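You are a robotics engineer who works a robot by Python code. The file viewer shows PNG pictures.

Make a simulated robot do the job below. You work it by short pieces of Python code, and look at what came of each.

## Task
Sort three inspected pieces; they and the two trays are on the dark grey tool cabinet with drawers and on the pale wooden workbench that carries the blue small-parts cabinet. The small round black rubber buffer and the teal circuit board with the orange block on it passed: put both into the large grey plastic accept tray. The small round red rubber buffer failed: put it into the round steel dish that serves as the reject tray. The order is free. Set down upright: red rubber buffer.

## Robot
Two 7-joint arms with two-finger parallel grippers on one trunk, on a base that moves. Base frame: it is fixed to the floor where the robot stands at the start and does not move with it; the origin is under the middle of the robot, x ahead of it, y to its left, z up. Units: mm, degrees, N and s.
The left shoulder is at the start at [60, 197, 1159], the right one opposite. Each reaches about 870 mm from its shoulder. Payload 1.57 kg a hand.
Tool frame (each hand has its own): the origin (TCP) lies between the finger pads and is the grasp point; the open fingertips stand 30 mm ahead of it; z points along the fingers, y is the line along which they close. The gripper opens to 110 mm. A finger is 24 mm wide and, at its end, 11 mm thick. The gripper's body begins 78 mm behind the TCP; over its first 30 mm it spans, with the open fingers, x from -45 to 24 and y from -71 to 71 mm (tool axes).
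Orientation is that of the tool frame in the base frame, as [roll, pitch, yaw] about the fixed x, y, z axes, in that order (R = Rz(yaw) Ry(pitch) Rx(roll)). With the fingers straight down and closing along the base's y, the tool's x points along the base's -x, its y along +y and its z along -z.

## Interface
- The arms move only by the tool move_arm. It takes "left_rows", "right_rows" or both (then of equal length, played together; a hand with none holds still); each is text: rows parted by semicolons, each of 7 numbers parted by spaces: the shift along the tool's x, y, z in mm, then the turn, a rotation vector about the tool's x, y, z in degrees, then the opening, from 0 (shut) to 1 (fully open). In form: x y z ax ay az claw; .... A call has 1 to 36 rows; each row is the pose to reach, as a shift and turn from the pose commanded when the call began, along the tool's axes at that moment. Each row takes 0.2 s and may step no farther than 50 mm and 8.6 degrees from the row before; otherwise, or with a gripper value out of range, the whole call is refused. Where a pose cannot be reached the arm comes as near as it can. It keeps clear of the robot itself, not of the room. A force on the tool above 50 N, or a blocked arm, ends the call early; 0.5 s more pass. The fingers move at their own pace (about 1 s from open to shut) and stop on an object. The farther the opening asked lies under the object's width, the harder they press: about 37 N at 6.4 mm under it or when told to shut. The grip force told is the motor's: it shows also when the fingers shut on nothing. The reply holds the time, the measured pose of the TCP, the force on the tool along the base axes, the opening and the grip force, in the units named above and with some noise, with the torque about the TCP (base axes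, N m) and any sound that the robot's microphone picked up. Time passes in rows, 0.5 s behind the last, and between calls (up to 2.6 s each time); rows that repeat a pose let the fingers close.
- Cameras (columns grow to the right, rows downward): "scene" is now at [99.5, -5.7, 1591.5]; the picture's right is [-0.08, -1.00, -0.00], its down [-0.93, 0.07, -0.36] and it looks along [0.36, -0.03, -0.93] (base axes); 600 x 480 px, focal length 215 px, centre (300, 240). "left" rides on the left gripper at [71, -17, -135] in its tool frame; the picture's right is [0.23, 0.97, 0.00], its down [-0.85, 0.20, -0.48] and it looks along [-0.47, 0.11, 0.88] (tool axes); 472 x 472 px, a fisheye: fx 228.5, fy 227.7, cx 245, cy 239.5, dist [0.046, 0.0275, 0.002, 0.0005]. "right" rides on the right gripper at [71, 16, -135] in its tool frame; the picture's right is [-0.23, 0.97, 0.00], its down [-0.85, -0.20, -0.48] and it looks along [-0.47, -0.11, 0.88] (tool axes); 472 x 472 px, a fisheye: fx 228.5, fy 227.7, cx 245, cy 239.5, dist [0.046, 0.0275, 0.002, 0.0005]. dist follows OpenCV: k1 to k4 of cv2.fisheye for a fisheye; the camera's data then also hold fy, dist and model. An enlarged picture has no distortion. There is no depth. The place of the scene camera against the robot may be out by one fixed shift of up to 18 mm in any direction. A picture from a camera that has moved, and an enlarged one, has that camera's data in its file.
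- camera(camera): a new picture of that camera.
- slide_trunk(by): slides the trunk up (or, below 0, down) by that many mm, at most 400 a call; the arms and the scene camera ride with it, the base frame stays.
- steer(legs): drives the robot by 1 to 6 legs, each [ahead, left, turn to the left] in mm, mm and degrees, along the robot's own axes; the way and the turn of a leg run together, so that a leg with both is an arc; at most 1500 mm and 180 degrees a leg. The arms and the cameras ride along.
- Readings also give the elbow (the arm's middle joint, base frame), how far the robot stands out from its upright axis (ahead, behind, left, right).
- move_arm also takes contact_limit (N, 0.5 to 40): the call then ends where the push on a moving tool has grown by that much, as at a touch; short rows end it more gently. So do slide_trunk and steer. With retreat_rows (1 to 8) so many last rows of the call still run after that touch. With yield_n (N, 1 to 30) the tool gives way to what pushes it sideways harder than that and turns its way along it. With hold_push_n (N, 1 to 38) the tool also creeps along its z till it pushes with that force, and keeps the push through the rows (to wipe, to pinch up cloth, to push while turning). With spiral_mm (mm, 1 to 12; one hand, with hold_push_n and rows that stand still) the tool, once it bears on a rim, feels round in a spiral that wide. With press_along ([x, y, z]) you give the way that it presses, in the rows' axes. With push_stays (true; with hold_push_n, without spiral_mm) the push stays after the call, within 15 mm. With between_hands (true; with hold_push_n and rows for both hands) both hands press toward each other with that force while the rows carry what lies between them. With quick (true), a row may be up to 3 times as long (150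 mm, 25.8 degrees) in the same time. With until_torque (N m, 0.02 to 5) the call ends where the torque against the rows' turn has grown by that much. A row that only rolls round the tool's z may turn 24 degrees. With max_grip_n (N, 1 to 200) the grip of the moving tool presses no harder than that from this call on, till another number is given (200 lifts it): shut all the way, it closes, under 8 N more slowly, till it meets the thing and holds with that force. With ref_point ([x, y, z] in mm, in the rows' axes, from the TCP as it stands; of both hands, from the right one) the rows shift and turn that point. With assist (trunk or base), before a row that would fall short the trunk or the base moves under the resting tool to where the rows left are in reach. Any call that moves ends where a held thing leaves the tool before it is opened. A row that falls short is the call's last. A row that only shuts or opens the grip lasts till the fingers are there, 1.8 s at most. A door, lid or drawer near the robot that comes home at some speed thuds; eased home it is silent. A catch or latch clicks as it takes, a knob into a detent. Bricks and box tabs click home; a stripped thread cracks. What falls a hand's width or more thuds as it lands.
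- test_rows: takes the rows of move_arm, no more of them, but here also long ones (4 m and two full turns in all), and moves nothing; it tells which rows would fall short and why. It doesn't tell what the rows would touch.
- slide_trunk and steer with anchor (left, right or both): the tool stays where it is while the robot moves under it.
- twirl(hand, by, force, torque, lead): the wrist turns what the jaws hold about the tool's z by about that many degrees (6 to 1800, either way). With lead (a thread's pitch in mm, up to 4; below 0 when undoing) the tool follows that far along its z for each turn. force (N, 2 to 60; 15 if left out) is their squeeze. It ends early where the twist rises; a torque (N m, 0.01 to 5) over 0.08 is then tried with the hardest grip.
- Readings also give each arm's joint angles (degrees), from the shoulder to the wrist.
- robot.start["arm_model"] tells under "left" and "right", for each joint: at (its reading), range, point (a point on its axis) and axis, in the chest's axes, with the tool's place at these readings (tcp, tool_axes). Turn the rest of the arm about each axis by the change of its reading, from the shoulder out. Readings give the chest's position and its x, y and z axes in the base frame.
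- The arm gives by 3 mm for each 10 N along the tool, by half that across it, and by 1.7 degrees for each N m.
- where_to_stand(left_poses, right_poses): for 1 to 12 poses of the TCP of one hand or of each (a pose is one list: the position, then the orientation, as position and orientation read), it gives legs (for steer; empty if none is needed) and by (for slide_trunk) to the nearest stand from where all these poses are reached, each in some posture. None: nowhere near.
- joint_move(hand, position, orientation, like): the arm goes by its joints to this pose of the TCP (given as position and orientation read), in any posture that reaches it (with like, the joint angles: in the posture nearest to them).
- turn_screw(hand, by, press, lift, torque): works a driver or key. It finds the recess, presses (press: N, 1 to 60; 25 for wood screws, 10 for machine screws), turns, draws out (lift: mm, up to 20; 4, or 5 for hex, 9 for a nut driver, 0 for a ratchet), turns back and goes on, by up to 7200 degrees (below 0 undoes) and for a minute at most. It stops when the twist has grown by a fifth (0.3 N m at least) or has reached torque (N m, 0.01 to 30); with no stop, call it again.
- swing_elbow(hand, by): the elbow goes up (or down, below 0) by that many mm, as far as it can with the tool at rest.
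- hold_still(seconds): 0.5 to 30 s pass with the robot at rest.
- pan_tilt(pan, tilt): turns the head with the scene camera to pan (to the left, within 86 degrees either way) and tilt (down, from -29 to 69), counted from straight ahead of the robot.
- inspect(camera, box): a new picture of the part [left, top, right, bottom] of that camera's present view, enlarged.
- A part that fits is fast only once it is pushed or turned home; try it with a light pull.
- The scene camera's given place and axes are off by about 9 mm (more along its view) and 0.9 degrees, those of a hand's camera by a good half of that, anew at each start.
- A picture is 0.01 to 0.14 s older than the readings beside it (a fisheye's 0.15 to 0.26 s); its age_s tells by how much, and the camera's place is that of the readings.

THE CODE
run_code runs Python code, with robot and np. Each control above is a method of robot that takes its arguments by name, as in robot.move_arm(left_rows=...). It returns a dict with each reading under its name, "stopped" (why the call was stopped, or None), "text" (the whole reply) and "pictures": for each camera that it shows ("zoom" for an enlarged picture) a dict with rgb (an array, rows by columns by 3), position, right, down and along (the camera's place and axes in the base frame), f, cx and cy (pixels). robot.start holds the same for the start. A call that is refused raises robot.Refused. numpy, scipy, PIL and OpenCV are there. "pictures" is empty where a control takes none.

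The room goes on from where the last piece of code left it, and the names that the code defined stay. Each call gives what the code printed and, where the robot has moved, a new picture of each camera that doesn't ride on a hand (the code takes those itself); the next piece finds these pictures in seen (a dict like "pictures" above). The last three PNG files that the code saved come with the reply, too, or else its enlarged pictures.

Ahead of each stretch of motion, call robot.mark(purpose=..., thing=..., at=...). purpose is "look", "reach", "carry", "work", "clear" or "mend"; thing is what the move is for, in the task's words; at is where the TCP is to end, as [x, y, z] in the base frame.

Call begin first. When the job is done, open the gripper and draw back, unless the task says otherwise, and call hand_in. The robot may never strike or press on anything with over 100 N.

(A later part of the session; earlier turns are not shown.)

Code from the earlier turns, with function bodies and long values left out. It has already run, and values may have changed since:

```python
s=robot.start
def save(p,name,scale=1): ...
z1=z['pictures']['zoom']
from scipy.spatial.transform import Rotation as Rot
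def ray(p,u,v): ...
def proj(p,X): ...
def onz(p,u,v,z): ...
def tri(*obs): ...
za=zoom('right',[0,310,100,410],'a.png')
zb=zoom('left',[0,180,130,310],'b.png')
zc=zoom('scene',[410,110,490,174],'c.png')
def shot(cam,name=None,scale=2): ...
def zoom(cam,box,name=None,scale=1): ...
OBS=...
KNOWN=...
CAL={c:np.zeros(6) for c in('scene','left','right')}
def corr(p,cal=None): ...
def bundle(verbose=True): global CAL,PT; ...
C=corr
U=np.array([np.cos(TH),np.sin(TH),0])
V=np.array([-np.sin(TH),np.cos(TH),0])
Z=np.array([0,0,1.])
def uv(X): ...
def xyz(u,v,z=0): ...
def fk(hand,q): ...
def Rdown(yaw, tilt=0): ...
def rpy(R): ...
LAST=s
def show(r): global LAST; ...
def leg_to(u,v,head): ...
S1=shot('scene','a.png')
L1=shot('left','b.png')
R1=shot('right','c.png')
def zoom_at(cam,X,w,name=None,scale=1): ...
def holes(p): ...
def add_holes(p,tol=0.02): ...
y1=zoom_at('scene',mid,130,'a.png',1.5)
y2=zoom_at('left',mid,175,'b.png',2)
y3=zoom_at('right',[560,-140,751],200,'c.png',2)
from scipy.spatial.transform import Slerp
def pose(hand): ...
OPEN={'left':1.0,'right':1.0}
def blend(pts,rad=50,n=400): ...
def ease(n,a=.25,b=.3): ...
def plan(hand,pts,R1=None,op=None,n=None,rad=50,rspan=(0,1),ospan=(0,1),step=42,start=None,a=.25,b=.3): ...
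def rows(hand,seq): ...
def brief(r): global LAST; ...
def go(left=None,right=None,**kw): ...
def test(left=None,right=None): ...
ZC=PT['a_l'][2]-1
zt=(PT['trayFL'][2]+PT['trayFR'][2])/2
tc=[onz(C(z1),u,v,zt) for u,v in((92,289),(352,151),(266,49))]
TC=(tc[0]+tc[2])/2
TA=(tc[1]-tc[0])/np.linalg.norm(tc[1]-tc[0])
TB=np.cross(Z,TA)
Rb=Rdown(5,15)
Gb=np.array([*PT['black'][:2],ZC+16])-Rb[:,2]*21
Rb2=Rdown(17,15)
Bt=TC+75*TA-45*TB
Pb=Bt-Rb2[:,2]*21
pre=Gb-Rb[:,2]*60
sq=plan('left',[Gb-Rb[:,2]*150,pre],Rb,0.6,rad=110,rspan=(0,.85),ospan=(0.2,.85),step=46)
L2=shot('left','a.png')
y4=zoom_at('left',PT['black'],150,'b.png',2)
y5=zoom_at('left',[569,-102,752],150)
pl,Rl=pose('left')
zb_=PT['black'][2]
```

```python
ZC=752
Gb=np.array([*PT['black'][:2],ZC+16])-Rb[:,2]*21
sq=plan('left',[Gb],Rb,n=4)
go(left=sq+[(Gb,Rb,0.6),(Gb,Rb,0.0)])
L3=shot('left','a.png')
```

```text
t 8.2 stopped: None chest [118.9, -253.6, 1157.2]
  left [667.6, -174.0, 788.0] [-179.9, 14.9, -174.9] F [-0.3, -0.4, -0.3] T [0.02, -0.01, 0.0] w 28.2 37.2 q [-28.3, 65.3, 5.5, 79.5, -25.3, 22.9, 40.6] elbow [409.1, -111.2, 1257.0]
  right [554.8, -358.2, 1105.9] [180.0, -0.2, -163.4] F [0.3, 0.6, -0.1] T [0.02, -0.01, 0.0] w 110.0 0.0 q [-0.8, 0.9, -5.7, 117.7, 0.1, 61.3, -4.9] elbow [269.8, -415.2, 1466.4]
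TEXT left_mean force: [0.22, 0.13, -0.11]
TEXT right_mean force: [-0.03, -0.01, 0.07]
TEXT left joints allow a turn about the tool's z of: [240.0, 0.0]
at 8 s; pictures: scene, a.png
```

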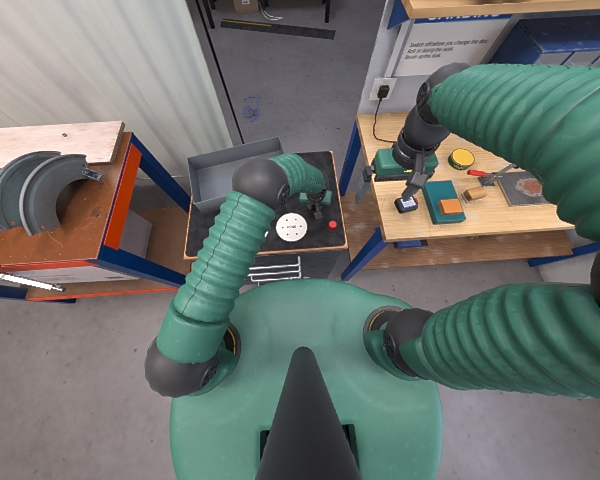

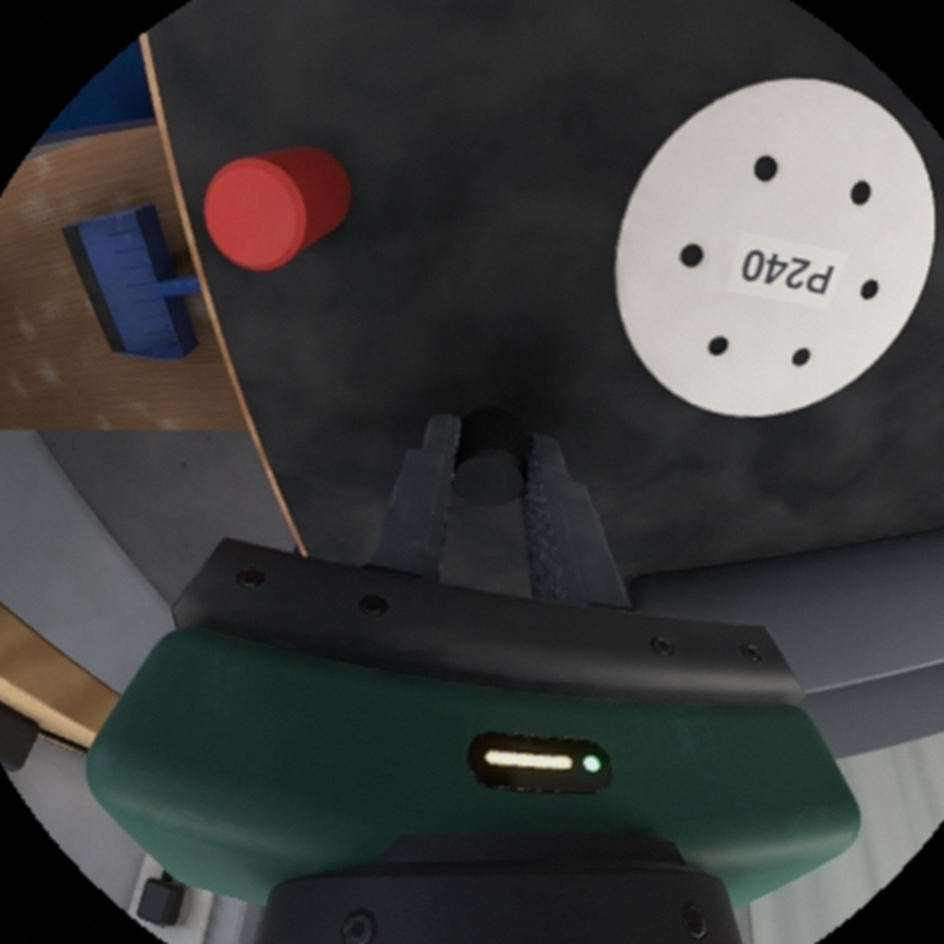

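```python
OBS['red'].append((L3,252/2,213/2))
print(onz(C(L3),252/2,213/2,791))
Pb=Bt-Rb2[:,2]*21; Pb[2]=788+3
pl,_=pose('left')
sl_=plan('left',[pl+[0,0,135],Pb+[0,0,132],Pb+[0,0,9]],Rb2,rad=70,rspan=(.15,.8),step=42,a=.2,b=.28)
Rr=Rdown(17,0); Gr=np.array([*PT['red'][:2],ZC+36])
sr_=plan('right',[Gr+[0,0,150],Gr+[0,0,62]],Rr,0.6,rad=80,ospan=(.1,.85),step=44)
pr,Rr0=pose('right'); sr_=[(pr,Rr0,1.0)]*(len(sl_)-len(sr_))+sr_
for a_,b_ in zip(sl_,sr_): print(uv(a_[0]),round(float((a_[0]-TC)@TB)),uv(b_[0]))
test(sl_,sr_)
```

```text
[ 596.48 -263.8   791.  ]
[ 587.56 -361.58  794.8 ] -235 [ 425.83 -504.76 1105.9 ]
[ 587.56 -361.58  815.19] -235 [ 425.83 -504.76 1105.9 ]
[ 587.56 -361.58  849.17] -235 [ 425.83 -504.76 1105.9 ]
[ 591.08 -356.11  889.1 ] -230 [ 425.83 -504.76 1105.9 ]
[ 606.4  -332.25  916.93] -210 [ 425.83 -504.76 1105.9 ]
[ 628.04 -298.57  923.  ] -182 [ 425.83 -504.76 1105.9 ]
[ 650.08 -264.26  923.  ] -153 [ 429.16 -501.02 1097.79]
[ 672.12 -229.95  923.  ] -124 [ 439.16 -489.8  1073.45]
[ 694.16 -195.64  922.77] -95 [ 454.16 -472.96 1036.93]
[ 714.97 -163.25  911.05] -67 [ 469.12 -456.18 1000.38]
[ 726.58 -145.18  877.47] -52 [ 481.71 -442.05  961.92]
[ 728.01 -142.95  843.69] -50 [ 490.22 -432.5   921.01]
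[ 728.01 -142.95  819.42] -50 [ 494.19 -428.05  881.76]
[ 728.01 -142.95  804.85] -50 [ 494.8  -427.36  857.95]
[ 728.01 -142.95  800.  ] -50 [ 494.8  -427.36  850.  ]
every row is in reach
at 8 s; pictures: scene
```

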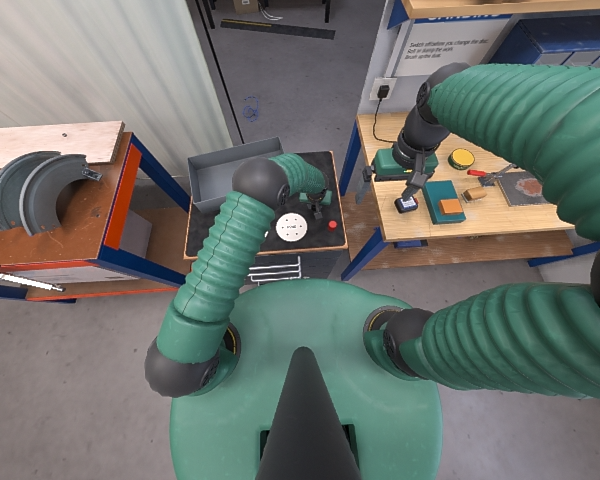

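```python
robot.mark(purpose='carry',thing='black rubber buffer',at=[float(x) for x in Pb.round(1)])
go(sl_,sr_)
L4=shot('left','a.png'); R2=shot('right','b.png'); y6=zoom_at('right',PT['red'],150,'c.png',2)
print(proj(C(y6),PT['red'])*2)
```

```text
t 12.3 stopped: None chest [118.8, -252.4, 1158.9]
  left [739.7, 74.0, 799.7] [180.0, 15.3, -163.2] F [-0.2, 0.5, -0.9] T [0.01, -0.04, -0.01] w 28.2 36.8 q [-1.3, 74.8, 10.7, 56.0, -19.5, 35.3, 17.4] elbow [414.9, 29.3, 1207.0]
  right [595.9, -263.4, 852.6] [179.7, -0.2, -163.1] F [-0.4, -0.2, 0.3] T [-0.01, -0.01, -0.01] w 66.4 0.0 q [-7.7, 42.6, -0.8, 112.8, 1.9, 24.4, 5.3] elbow [446.3, -326.0, 1363.6]
TEXT left joints allow a turn about the tool's z of: [210.0, -180.0]
TEXT right joints allow a turn about the tool's z of: [110.0, -230.0]
[478.51 503.94]
at 12 s; pictures: scene, a.png, b.png, c.png
```

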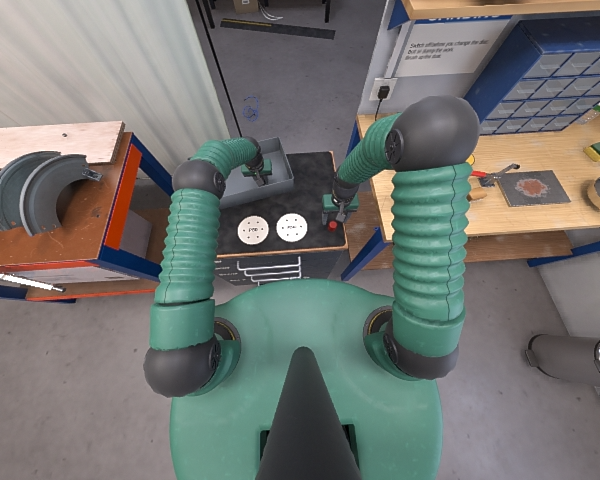

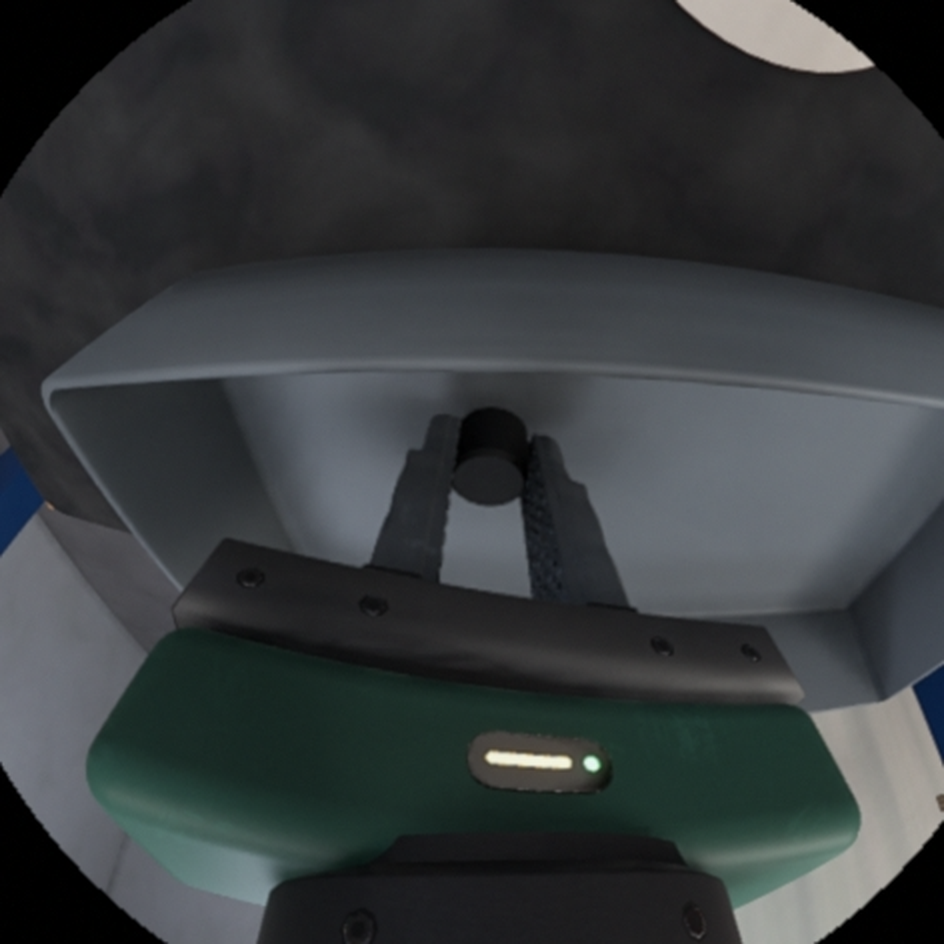

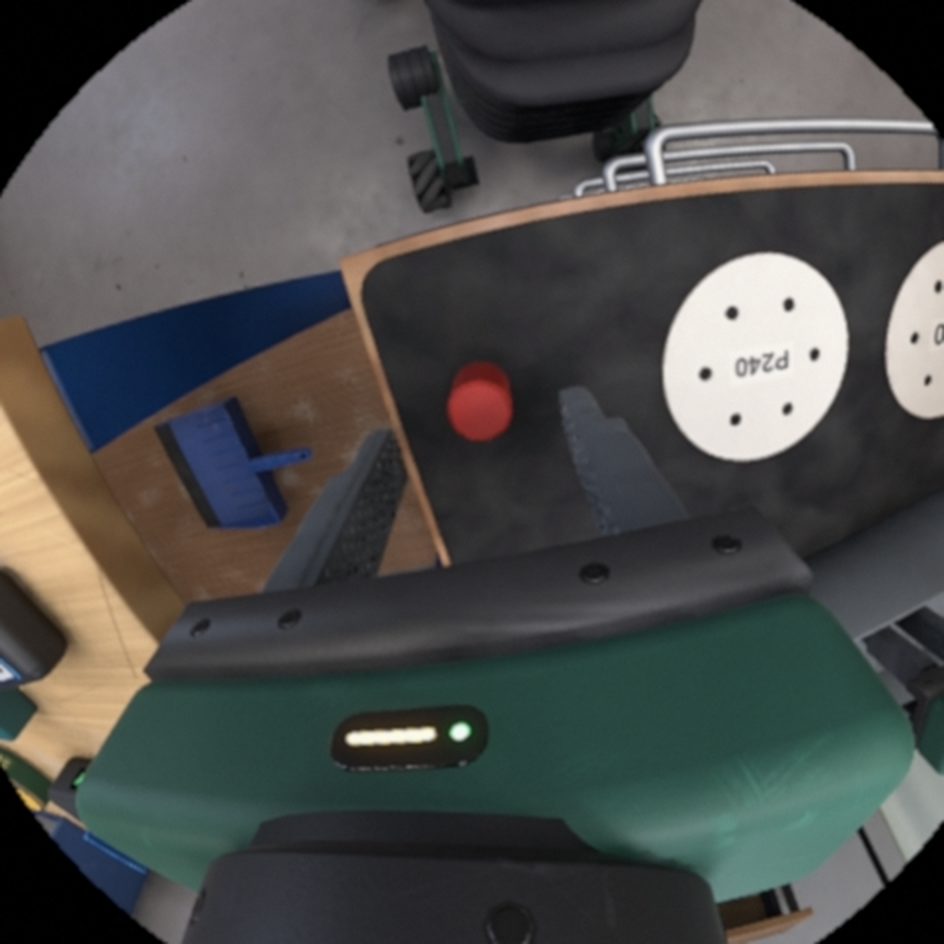

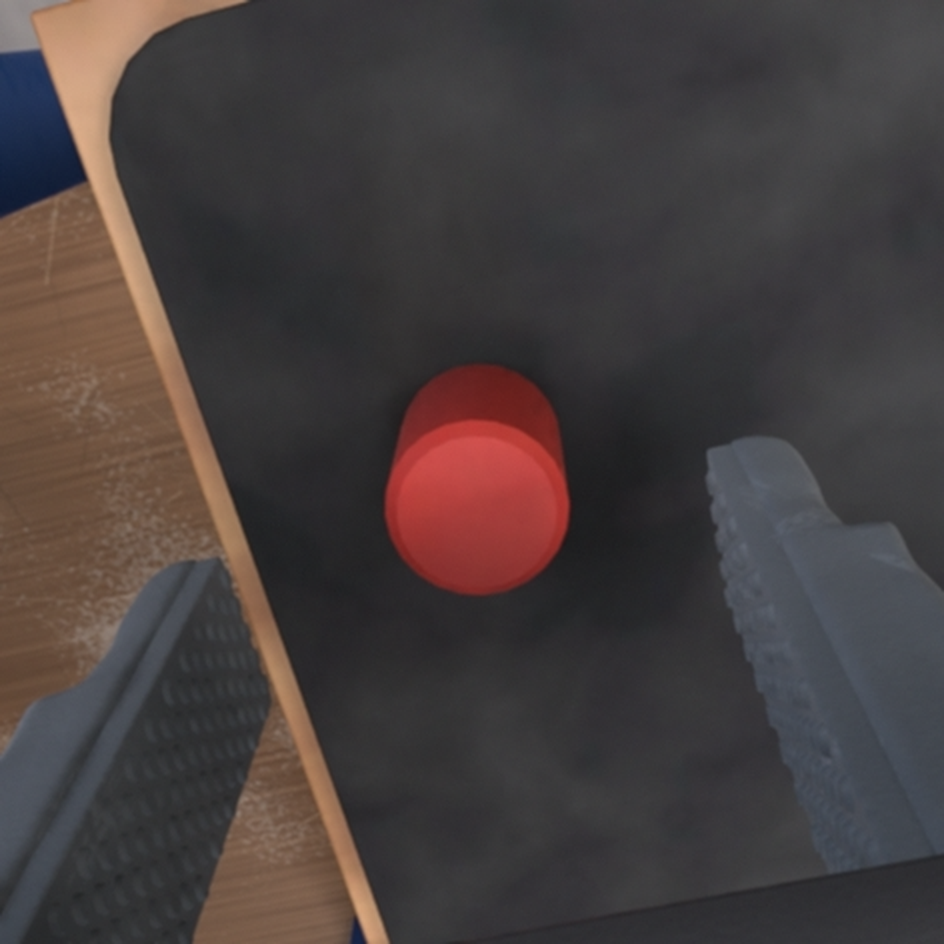

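```python
y7=zoom_at('right',[569,-102,752],130); add_holes(y7,0.03)
OBS['red'].append((y6,477/2,511/2)); OBS['cFR'].append((y6,31/2,14/2))
OBS['trayFR'].append((L4,46/2,388/2)); OBS['trayBL'].append((L4,885/2,698/2))
S2=shot('scene'); y8=zoom('scene',[480,120,600,240],'b.png',1.5)
bundle(False); print(CAL)
for k in('a_l','red','black','cFR','trayFL','trayFR','trayBL','bluecab'): print(k,PT[k],[(proj(C(p),PT[k])-[u,v]).round(1) for p,u,v in OBS[k]])
print('red from right cam',onz(C(y6),477/2,511/2,PT['red'][2]))
pl,Rl=pose('left')
go(left=[(pl-[0,0,d],Rl,0) for d in (3,6,8,10,12,14,16)],contact_limit=3)
L5=shot('left','a.png')
```

```text
right a_l [-2.2  0.7]
right a_r [-1.7  0.9]
right a_tl [-1.7  0.4]
right a_tr [-1.4  0.7]
right a_bl [-2.5  1.2]
right a_br [-2.2  1.2]
{'scene': array([-0.28, -0.69, -0.87, -2.56,  3.75, 30.49]), 'left': array([-0.04,  0.32,  0.1 , -2.39, -2.36, -5.71]), 'right': array([-0.15, -0.22, -0.26,  4.8 ,  3.89, -2.37])}
a_l [556.86 -67.   752.73] [array([0.7, 0.4]), array([ 0.3, -0.1]), array([-1.4, -0. ]), array([-0.5,  0. ]), array([-0.3,  0.2]), array([ 0. , -0.2]), array([0.2, 0.2])]
red [ 598.57 -264.31  790.64] [array([-0.3, -1.3]), array([-0.6, -1.3]), array([-0.7,  1.1]), array([ 0.3, -0.6]), array([0.3, 0.2]), array([ 0.3, -0.3]), array([-0.3,  1.9]), array([-0.1, -2.8])]
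black [ 674.94 -175.56  781.  ] [array([1.4, 0.7]), array([-0.5,  0.4]), array([0.8, 1.2]), array([-0.9, -0.5]), array([-0.4,  0.8]), array([ 0.2, -1. ])]
cFR [ 534.04 -343.49  745.87] [array([1. , 2.1]), array([1. , 0.1]), array([-1.7, -0.5]), array([-0.6, -0.5]), array([0.9, 0.8]), array([-0.2,  1.2]), array([-0.2, -0.4]), array([0. , 0.3])]
trayFL [543.99 279.37 837.03] [array([-0.2,  1.9]), array([-0.4,  0.5]), array([0.1, 0.1])]
trayFR [745.8  -68.67 831.78] [array([-1.5,  1.5]), array([-0.3, -0.4]), array([1.1, 0.2]), array([0. , 0.1])]
trayBL [742.41 395.35 833.79] [array([ 0.7, -0.8]), array([ 1.6, -0. ]), array([-0.1,  0.2])]
bluecab [1225.93 -681.09  883.36] [array([-0. , -0.1]), array([-0.1, -0.4])]
red from right cam [ 599.53 -264.2   790.64]
t 13.8 stopped: stopped in row 5 (left hand): the force on the tool changed by as much as was asked; the commanded pose now lies on the row's line, as far along as the tool got chest [118.8, -252.4, 1158.8]
  left [739.1, 73.5, 792.9] [180.0, 15.3, -163.2] F [1.0, -0.5, 0.7] T [0.0, 0.01, 0.0] w 28.2 37.0 q [-1.4, 75.8, 10.6, 55.4, -19.5, 34.9, 17.3] elbow [419.9, 30.0, 1201.8]
  right [596.0, -263.4, 852.4] [179.7, -0.2, -163.1] F [0.8, 0.6, -0.1] T [0.01, 0.02, -0.01] w 66.4 0.0 q [-7.7, 42.7, -0.8, 112.7, 1.9, 24.5, 5.3] elbow [446.3, -326.0, 1363.6]
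TEXT left joints allow a turn about the tool's z of: [210.0, -180.0]
TEXT stopped in row 5 (left hand): the force on the tool changed by as much as was asked; the commanded pose now lies on the row's line, as far along as the tool got
at 14 s; pictures: scene, b.png, a.png
```

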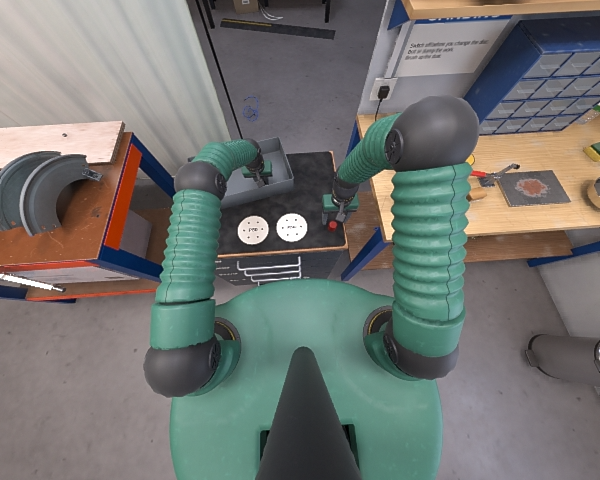

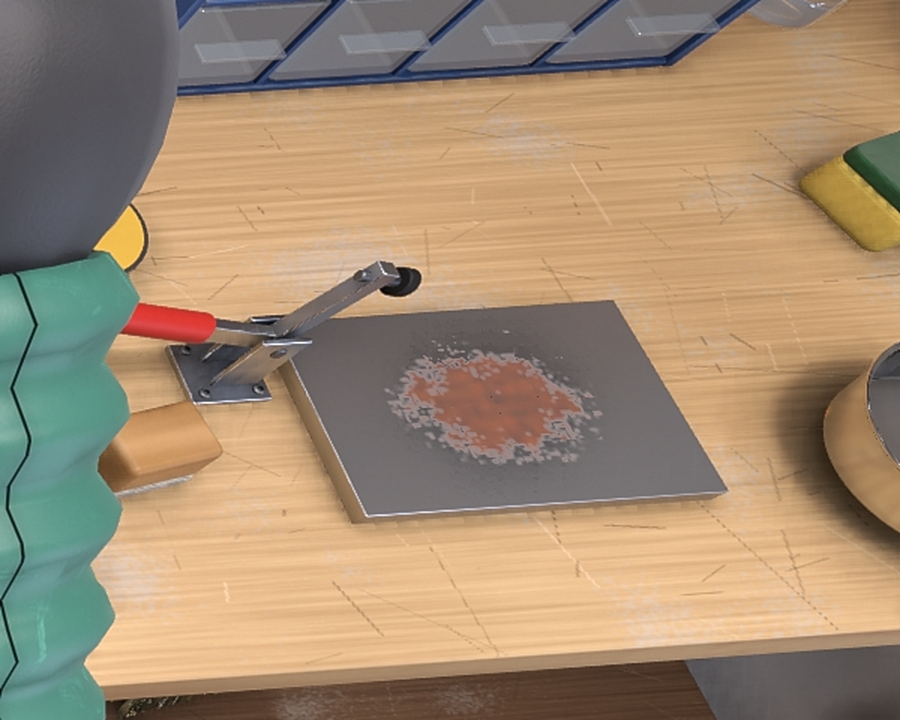

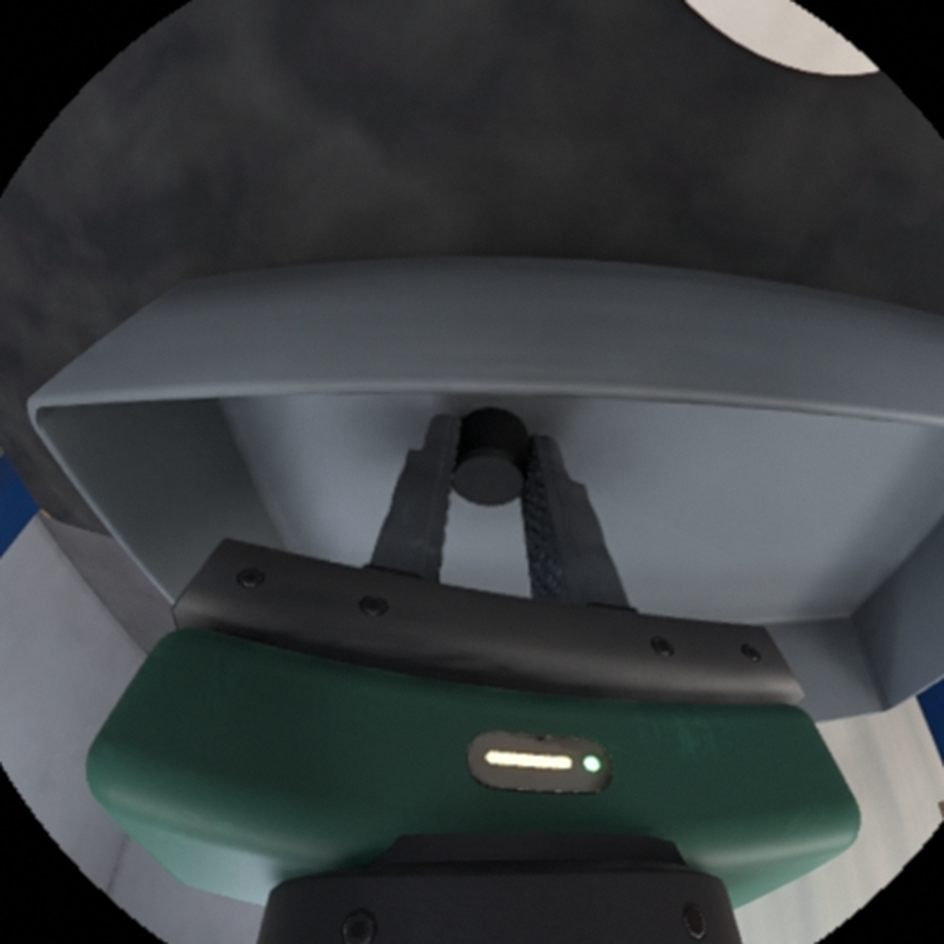

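```python
X,e=tri((C(y8),385/1.5,268/1.5),(C(R1),88/2,629/2)); print('clamp tip',uv(X),e)
X,e=tri((C(S1),937/2,344/2),(C(R1),175/2,607/2)); print('clamp handle',uv(X),e)
X,e=tri((C(S1),816/2,405/2),(C(L1),50/2,298/2),(C(zb),80,172)); print('cragfil',uv(X),e)
X,e=tri((C(zc),305,394),(C(R1),211/2,424/2)); print('board top FL',uv(X),e)
X,e=tri((C(zc),467,339),(C(R1),138/2,452/2)); print('board top FR',uv(X),e)
X,e=tri((C(zc),339,326),(C(R1),194/2,459/2)); print('block top FL',uv(X),e)
print('dish left edge',uv(onz(C(y8),825/1.5,425/1.5,895)))
print('dish',uv(onz(C(za),220,112,930)),uv(onz(C(za),220,112,920)))
```

```text
clamp tip [  588.99 -1023.53   976.6 ] [2.1, 2.1]
clamp handle [ 593.72 -895.52  944.  ] [0.7, 0.7]
cragfil [ 504.99 -674.41  913.  ] [0.8, 3.8, 3.2]
board top FL [ 421.63 -739.8   926.1 ] [1.0, 1.0]
board top FR [ 424.42 -838.74  922.6 ] [0.7, 0.7]
block top FL [ 441.19 -757.91  944.8 ] [0.7, 0.7]
dish left edge [  521.65 -1342.29   895.  ]
dish [  473.53 -1391.17   930.  ] [  480.71 -1426.13   920.  ]
at 14 s; pictures: none, as the robot has not moved
```

```python
pl,Rl=pose('left'); TL=xyz(490,-20,1040); Rbd=Rdown(17,15)
robot.mark(purpose='clear',thing='black rubber buffer',at=[float(x) for x in TL.round(1)])
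sq=[(pl,Rl,0.6)]+plan('left',[pl+[0,0,170],TL],Rbd,1.0,rad=85,ospan=(.25,.9),start=(pl,Rl,0.6),step=46)
go(left=sq)
Gr=np.array([599.2,-264.2,ZC+36.5])
robot.mark(purpose='reach',thing='red rubber buffer',at=[float(x) for x in Gr.round(1)])
sq=plan('right',[Gr],Rr,n=4)
go(right=sq+[(Gr,Rr,0.6),(Gr,Rr,0.0)])
R3=shot('right','a.png'); S3=shot('scene'); y9=zoom('scene',[180,125,360,269],'b.png',1.5)
```

```text
t 17.4 stopped: None chest [118.2, -253.4, 1158.9]
  left [475.2, 124.0, 1040.1] [-179.8, 15.1, -162.8] F [-0.3, -0.6, -0.8] T [0.04, 0.03, -0.02] w 107.9 0.1 q [28.3, 9.2, 19.0, 124.6, -0.8, 31.8, -8.8] elbow [185.6, 4.8, 1460.6]
  right [595.8, -263.1, 852.5] [179.8, -0.2, -163.1] F [0.8, 0.2, -0.5] T [0.03, 0.01, -0.02] w 66.4 0.0 q [-7.7, 42.9, -0.8, 112.5, 1.9, 24.6, 5.3] elbow [446.3, -326.0, 1363.6]
TEXT left joints allow a turn about the tool's z of: [220.0, -190.0]
t 19.3 stopped: None chest [118.5, -253.2, 1158.9]
  left [475.5, 124.4, 1040.0] [-179.9, 15.0, -162.8] F [0.1, -0.8, 0.2] T [-0.02, -0.02, -0.01] w 107.9 0.1 q [28.2, 9.2, 18.9, 124.4, -0.9, 32.0, -8.6] elbow [185.6, 4.8, 1460.6]
  right [599.7, -263.7, 788.9] [179.9, 0.0, -163.0] F [-0.6, -0.8, 0.2] T [-0.01, 0.0, 0.01] w 28.1 36.6 q [-7.3, 53.4, -0.6, 108.4, 1.9, 18.1, 5.0] elbow [477.6, -315.5, 1315.6]
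TEXT left_mean force: [-0.14, -0.12, 0.02]
TEXT right_mean force: [0.03, -0.1, 0.21]
TEXT right joints allow a turn about the tool's z of: [140.0, -230.0]
at 19 s; pictures: scene, a.png, b.png
```

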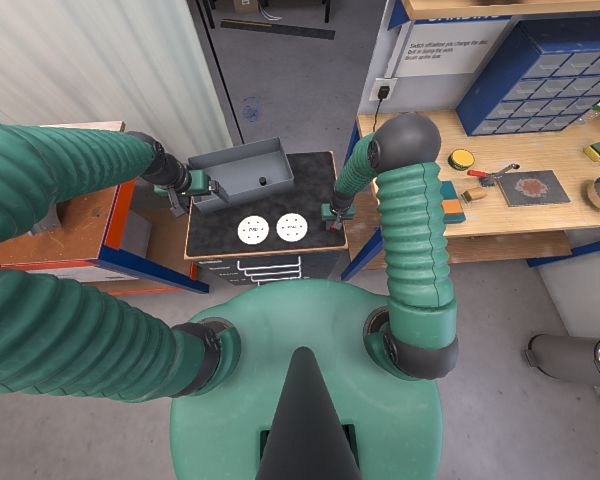

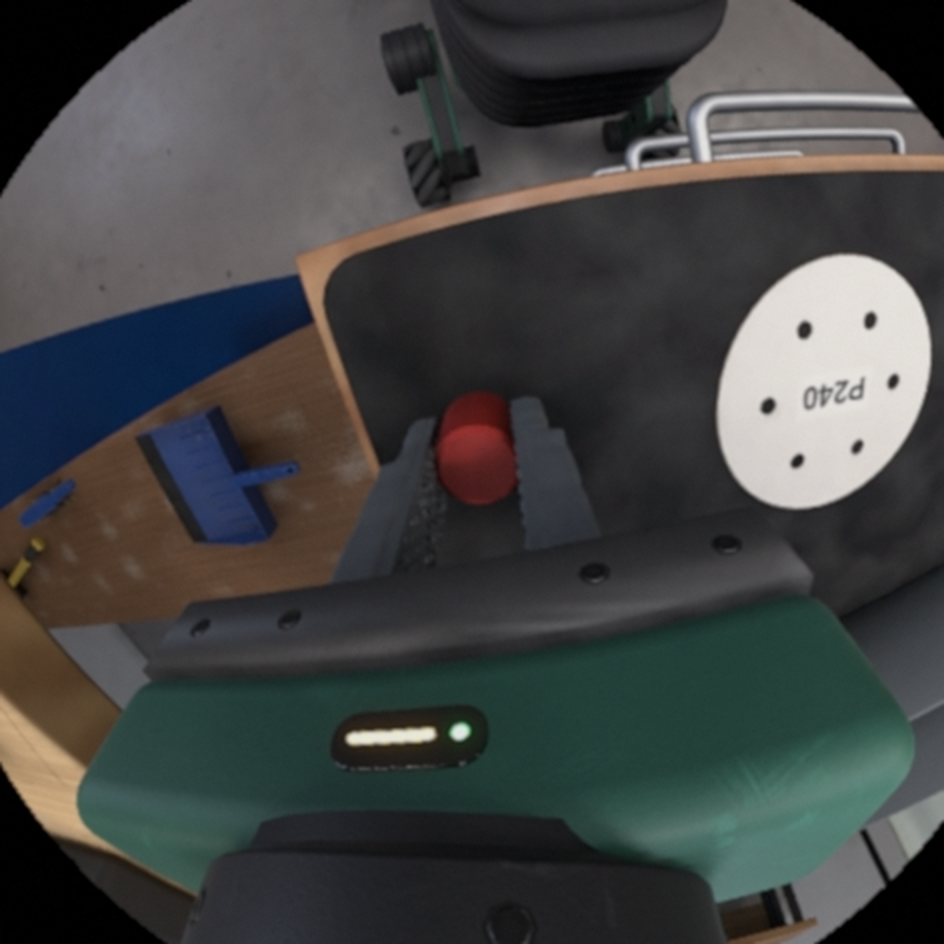

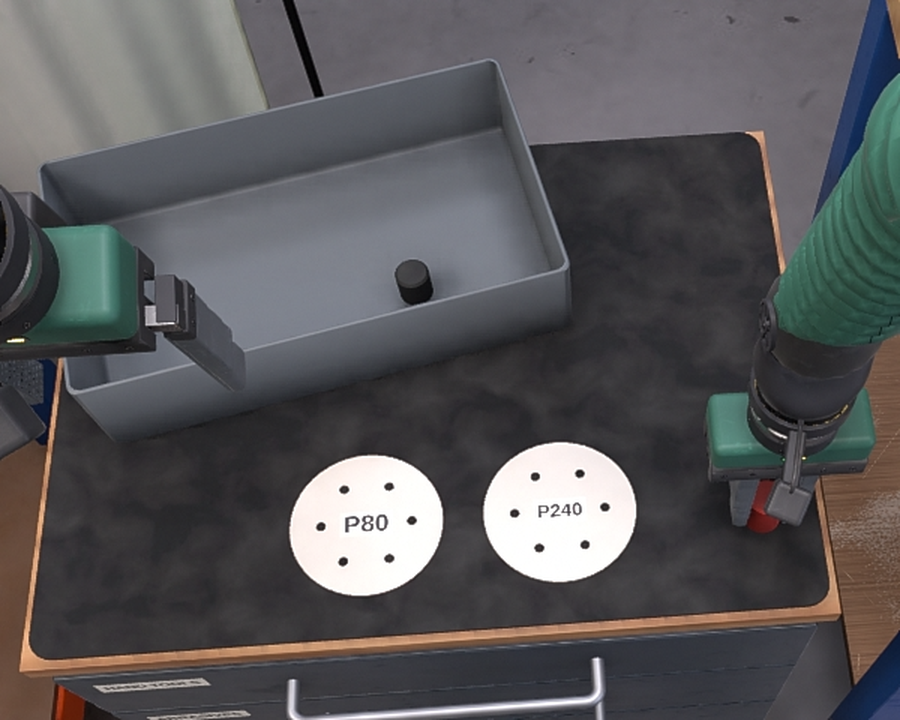

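```python
def onplane(p,u,v,n,c):
    o,d=ray(C(p),u,v); return o+d*(c-o@n)/(d@n)
print('bracket',uv(onplane(S1,775/2,58/2,U,965)))
for vv in(-575,-620): print('shelf corner',uv(onplane(S1,818/2,38/2,V,vv)))
print('bin',uv(onz(C(S3),528,357,0)),'wall',uv(onz(C(S3),540,272,0)),uv(onz(C(S3),570,335,0)))
pr,_=pose('right'); TR=xyz(505,-610,1065)
sr_=plan('right',[pr+[0,0,235],TR],Rr,rad=110,step=46)
for x in sr_: print(uv(x[0]))
test(right=sr_)
```

```text
bracket [ 965.   -601.15 1176.88]
shelf corner [ 784.18 -575.   1278.24]
shelf corner [ 882.52 -620.   1234.72]
bin [ -157.22 -1718.62     0.  ] wall [  375.01 -2049.37     0.  ] [  -48.94 -2051.98     0.  ]
[ 496.4  -427.51  796.37]
[ 496.4  -427.51  818.78]
[ 496.4  -427.51  856.12]
[ 496.4  -427.51  900.94]
[ 496.52 -430.08  945.61]
[ 497.2  -444.52  987.79]
[ 498.58 -473.75 1021.3 ]
[ 500.44 -513.27 1041.93]
[ 502.43 -555.41 1052.7 ]
[ 503.86 -585.74 1059.54]
[ 504.71 -603.93 1063.63]
[ 505. -610. 1065.]
every row is in reach
at 19 s; pictures: scene
```

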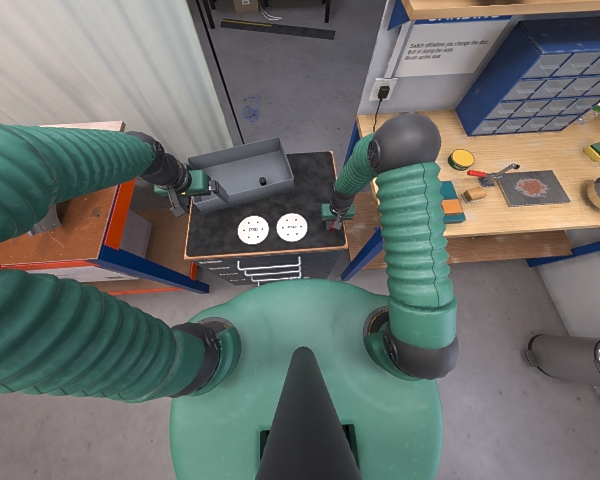

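```python
robot.mark(purpose='carry',thing='red rubber buffer',at=[float(x) for x in xyz(495,-1410,926).round(1)])
r=go(right=sr_)
if r['stopped'] is None and r['right_width']>24:
    lg=leg_to(32,-1045,17); print(lg)
    brief(robot.steer(legs=[lg])); print(LAST['robot x, y, heading'],uv([*LAST['robot x, y, heading'][:2],0]))
S4=shot('scene','a.png');L6=shot('left','b.png');R4=shot('right','c.png')
print(uv(pose('left')[0]),uv(pose('right')[0]))
```

```text
t 22.9 stopped: None chest [120.1, -253.2, 1158.6]
  left [475.6, 123.7, 1040.2] [-179.9, 15.0, -162.8] F [-1.4, -0.5, 0.2] T [0.0, -0.02, -0.01] w 107.9 0.0 q [28.2, 9.3, 18.9, 124.4, -1.0, 32.0, -8.6] elbow [185.0, 2.7, 1462.8]
  right [660.8, -436.1, 1063.5] [179.9, 0.0, -163.0] F [-1.2, 0.1, -0.1] T [0.06, 0.01, -0.03] w 28.1 36.9 q [12.8, 21.2, -6.8, 99.7, 3.0, 59.2, -20.8] elbow [373.1, -419.1, 1436.8]
TEXT right joints allow a turn about the tool's z of: [220.0, -200.0]
[-4.6, -766.9, 0.2]
t 26.9 stopped: None chest [343.4, -986.5, 1158.8]
  left [690.0, -598.7, 1040.0] [180.0, 15.1, -161.2] F [0.1, 0.2, 0.2] T [0.03, 0.0, 0.0] w 107.9 0.0 q [28.5, 9.4, 18.9, 124.3, -0.8, 31.9, -9.1] elbow [405.0, -724.6, 1460.6]
  right [891.1, -1154.2, 1062.4] [179.6, 0.1, -161.7] F [-0.4, 0.2, -0.7] T [0.02, -0.01, -0.01] w 28.1 36.8 q [12.5, 21.0, -6.7, 99.9, 2.9, 59.2, -20.4] elbow [600.6, -1142.2, 1436.5]
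[340.9, -985.1, 18.3] [   37.99 -1041.73     0.  ]
[ 484.81 -774.28 1040.  ] [  514.71 -1364.3   1062.4 ]
at 27 s; pictures: scene, a.png, b.png, c.png
```

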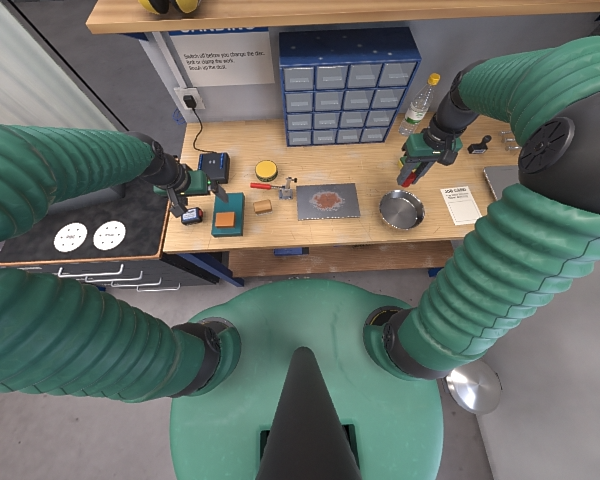

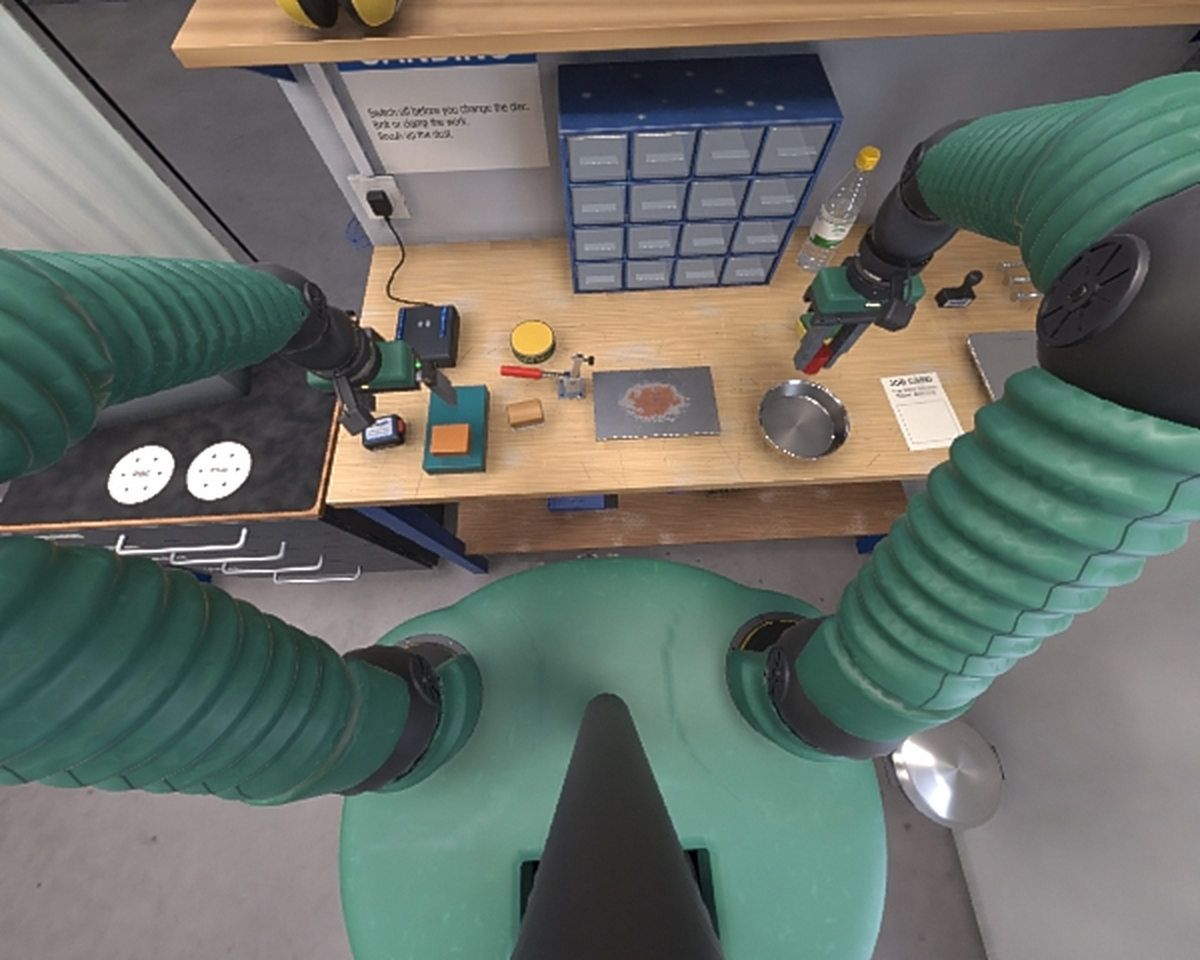

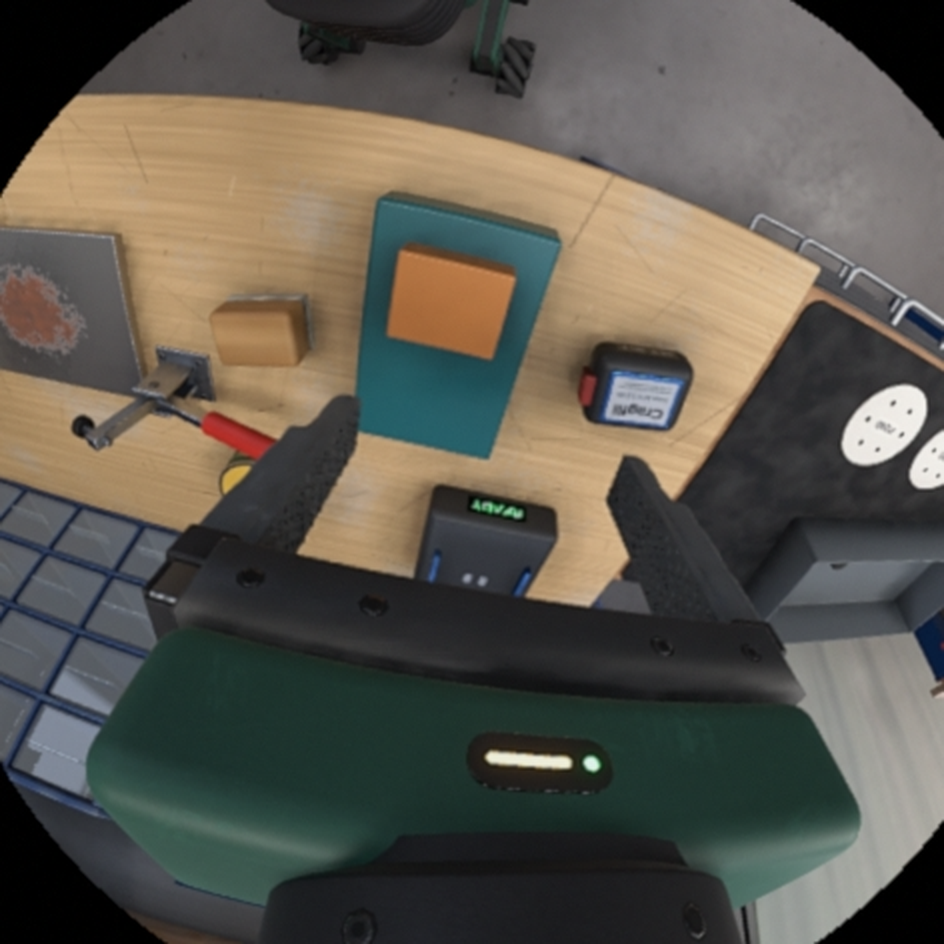

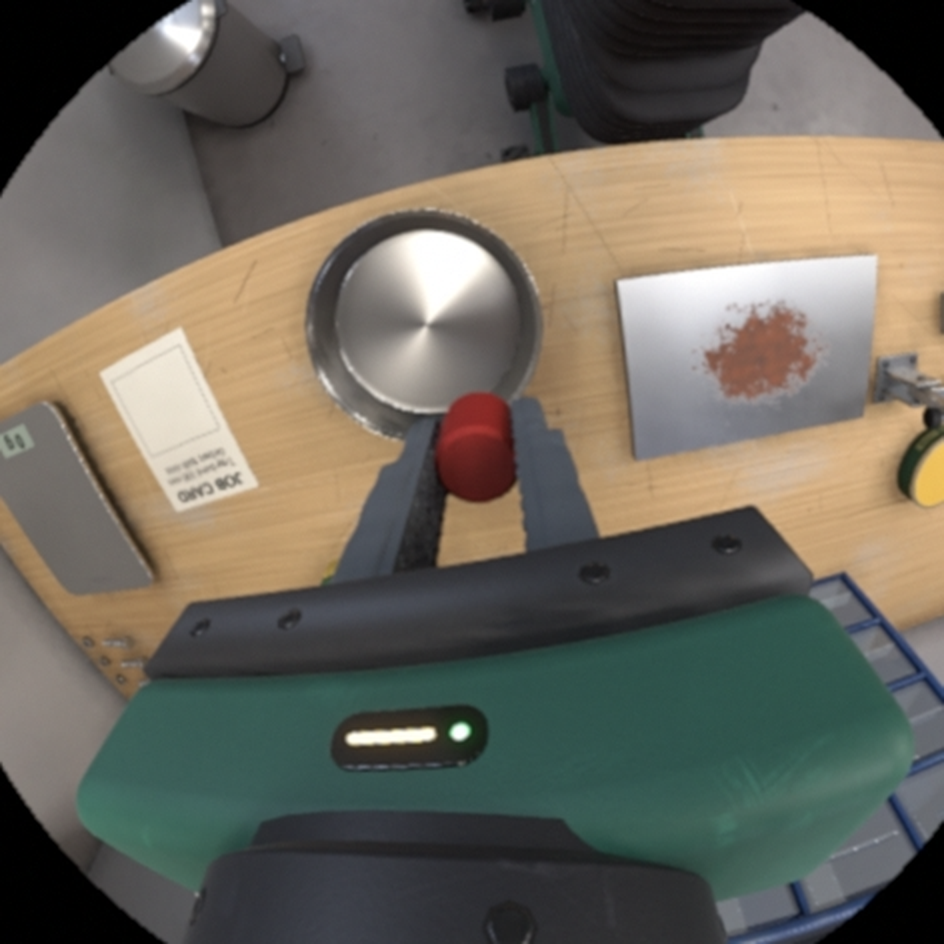

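```python
w1=zoom('scene',[365,180,440,240],'a.png',1.5)
w2=zoom('scene',[185,180,265,244],'b.png',1.5)
w3=zoom('left',[150,85,310,245],'c.png',2)
print('plate',tri((C(S4),720/2,434/2),(C(R4),616/2,281/2),(C(y8),728/1.5,491/1.5)))
print('card',tri((C(S4),910/2,450/2),(C(R4),181/2,326/2)),tri((C(S4),881/2,378/2),(C(R4),259/2,485/2)))
```

```text
plate (array([  830.6, -1070. ,   889.7]), [2.5, 1.6, 2.4])
card (array([  878.5, -1386.9,   890. ]), [0.0, 0.0]) (array([ 1006.4, -1329.3,   900.2]), [0.0, 0.0])
at 27 s; pictures: a.png, b.png, c.png
```

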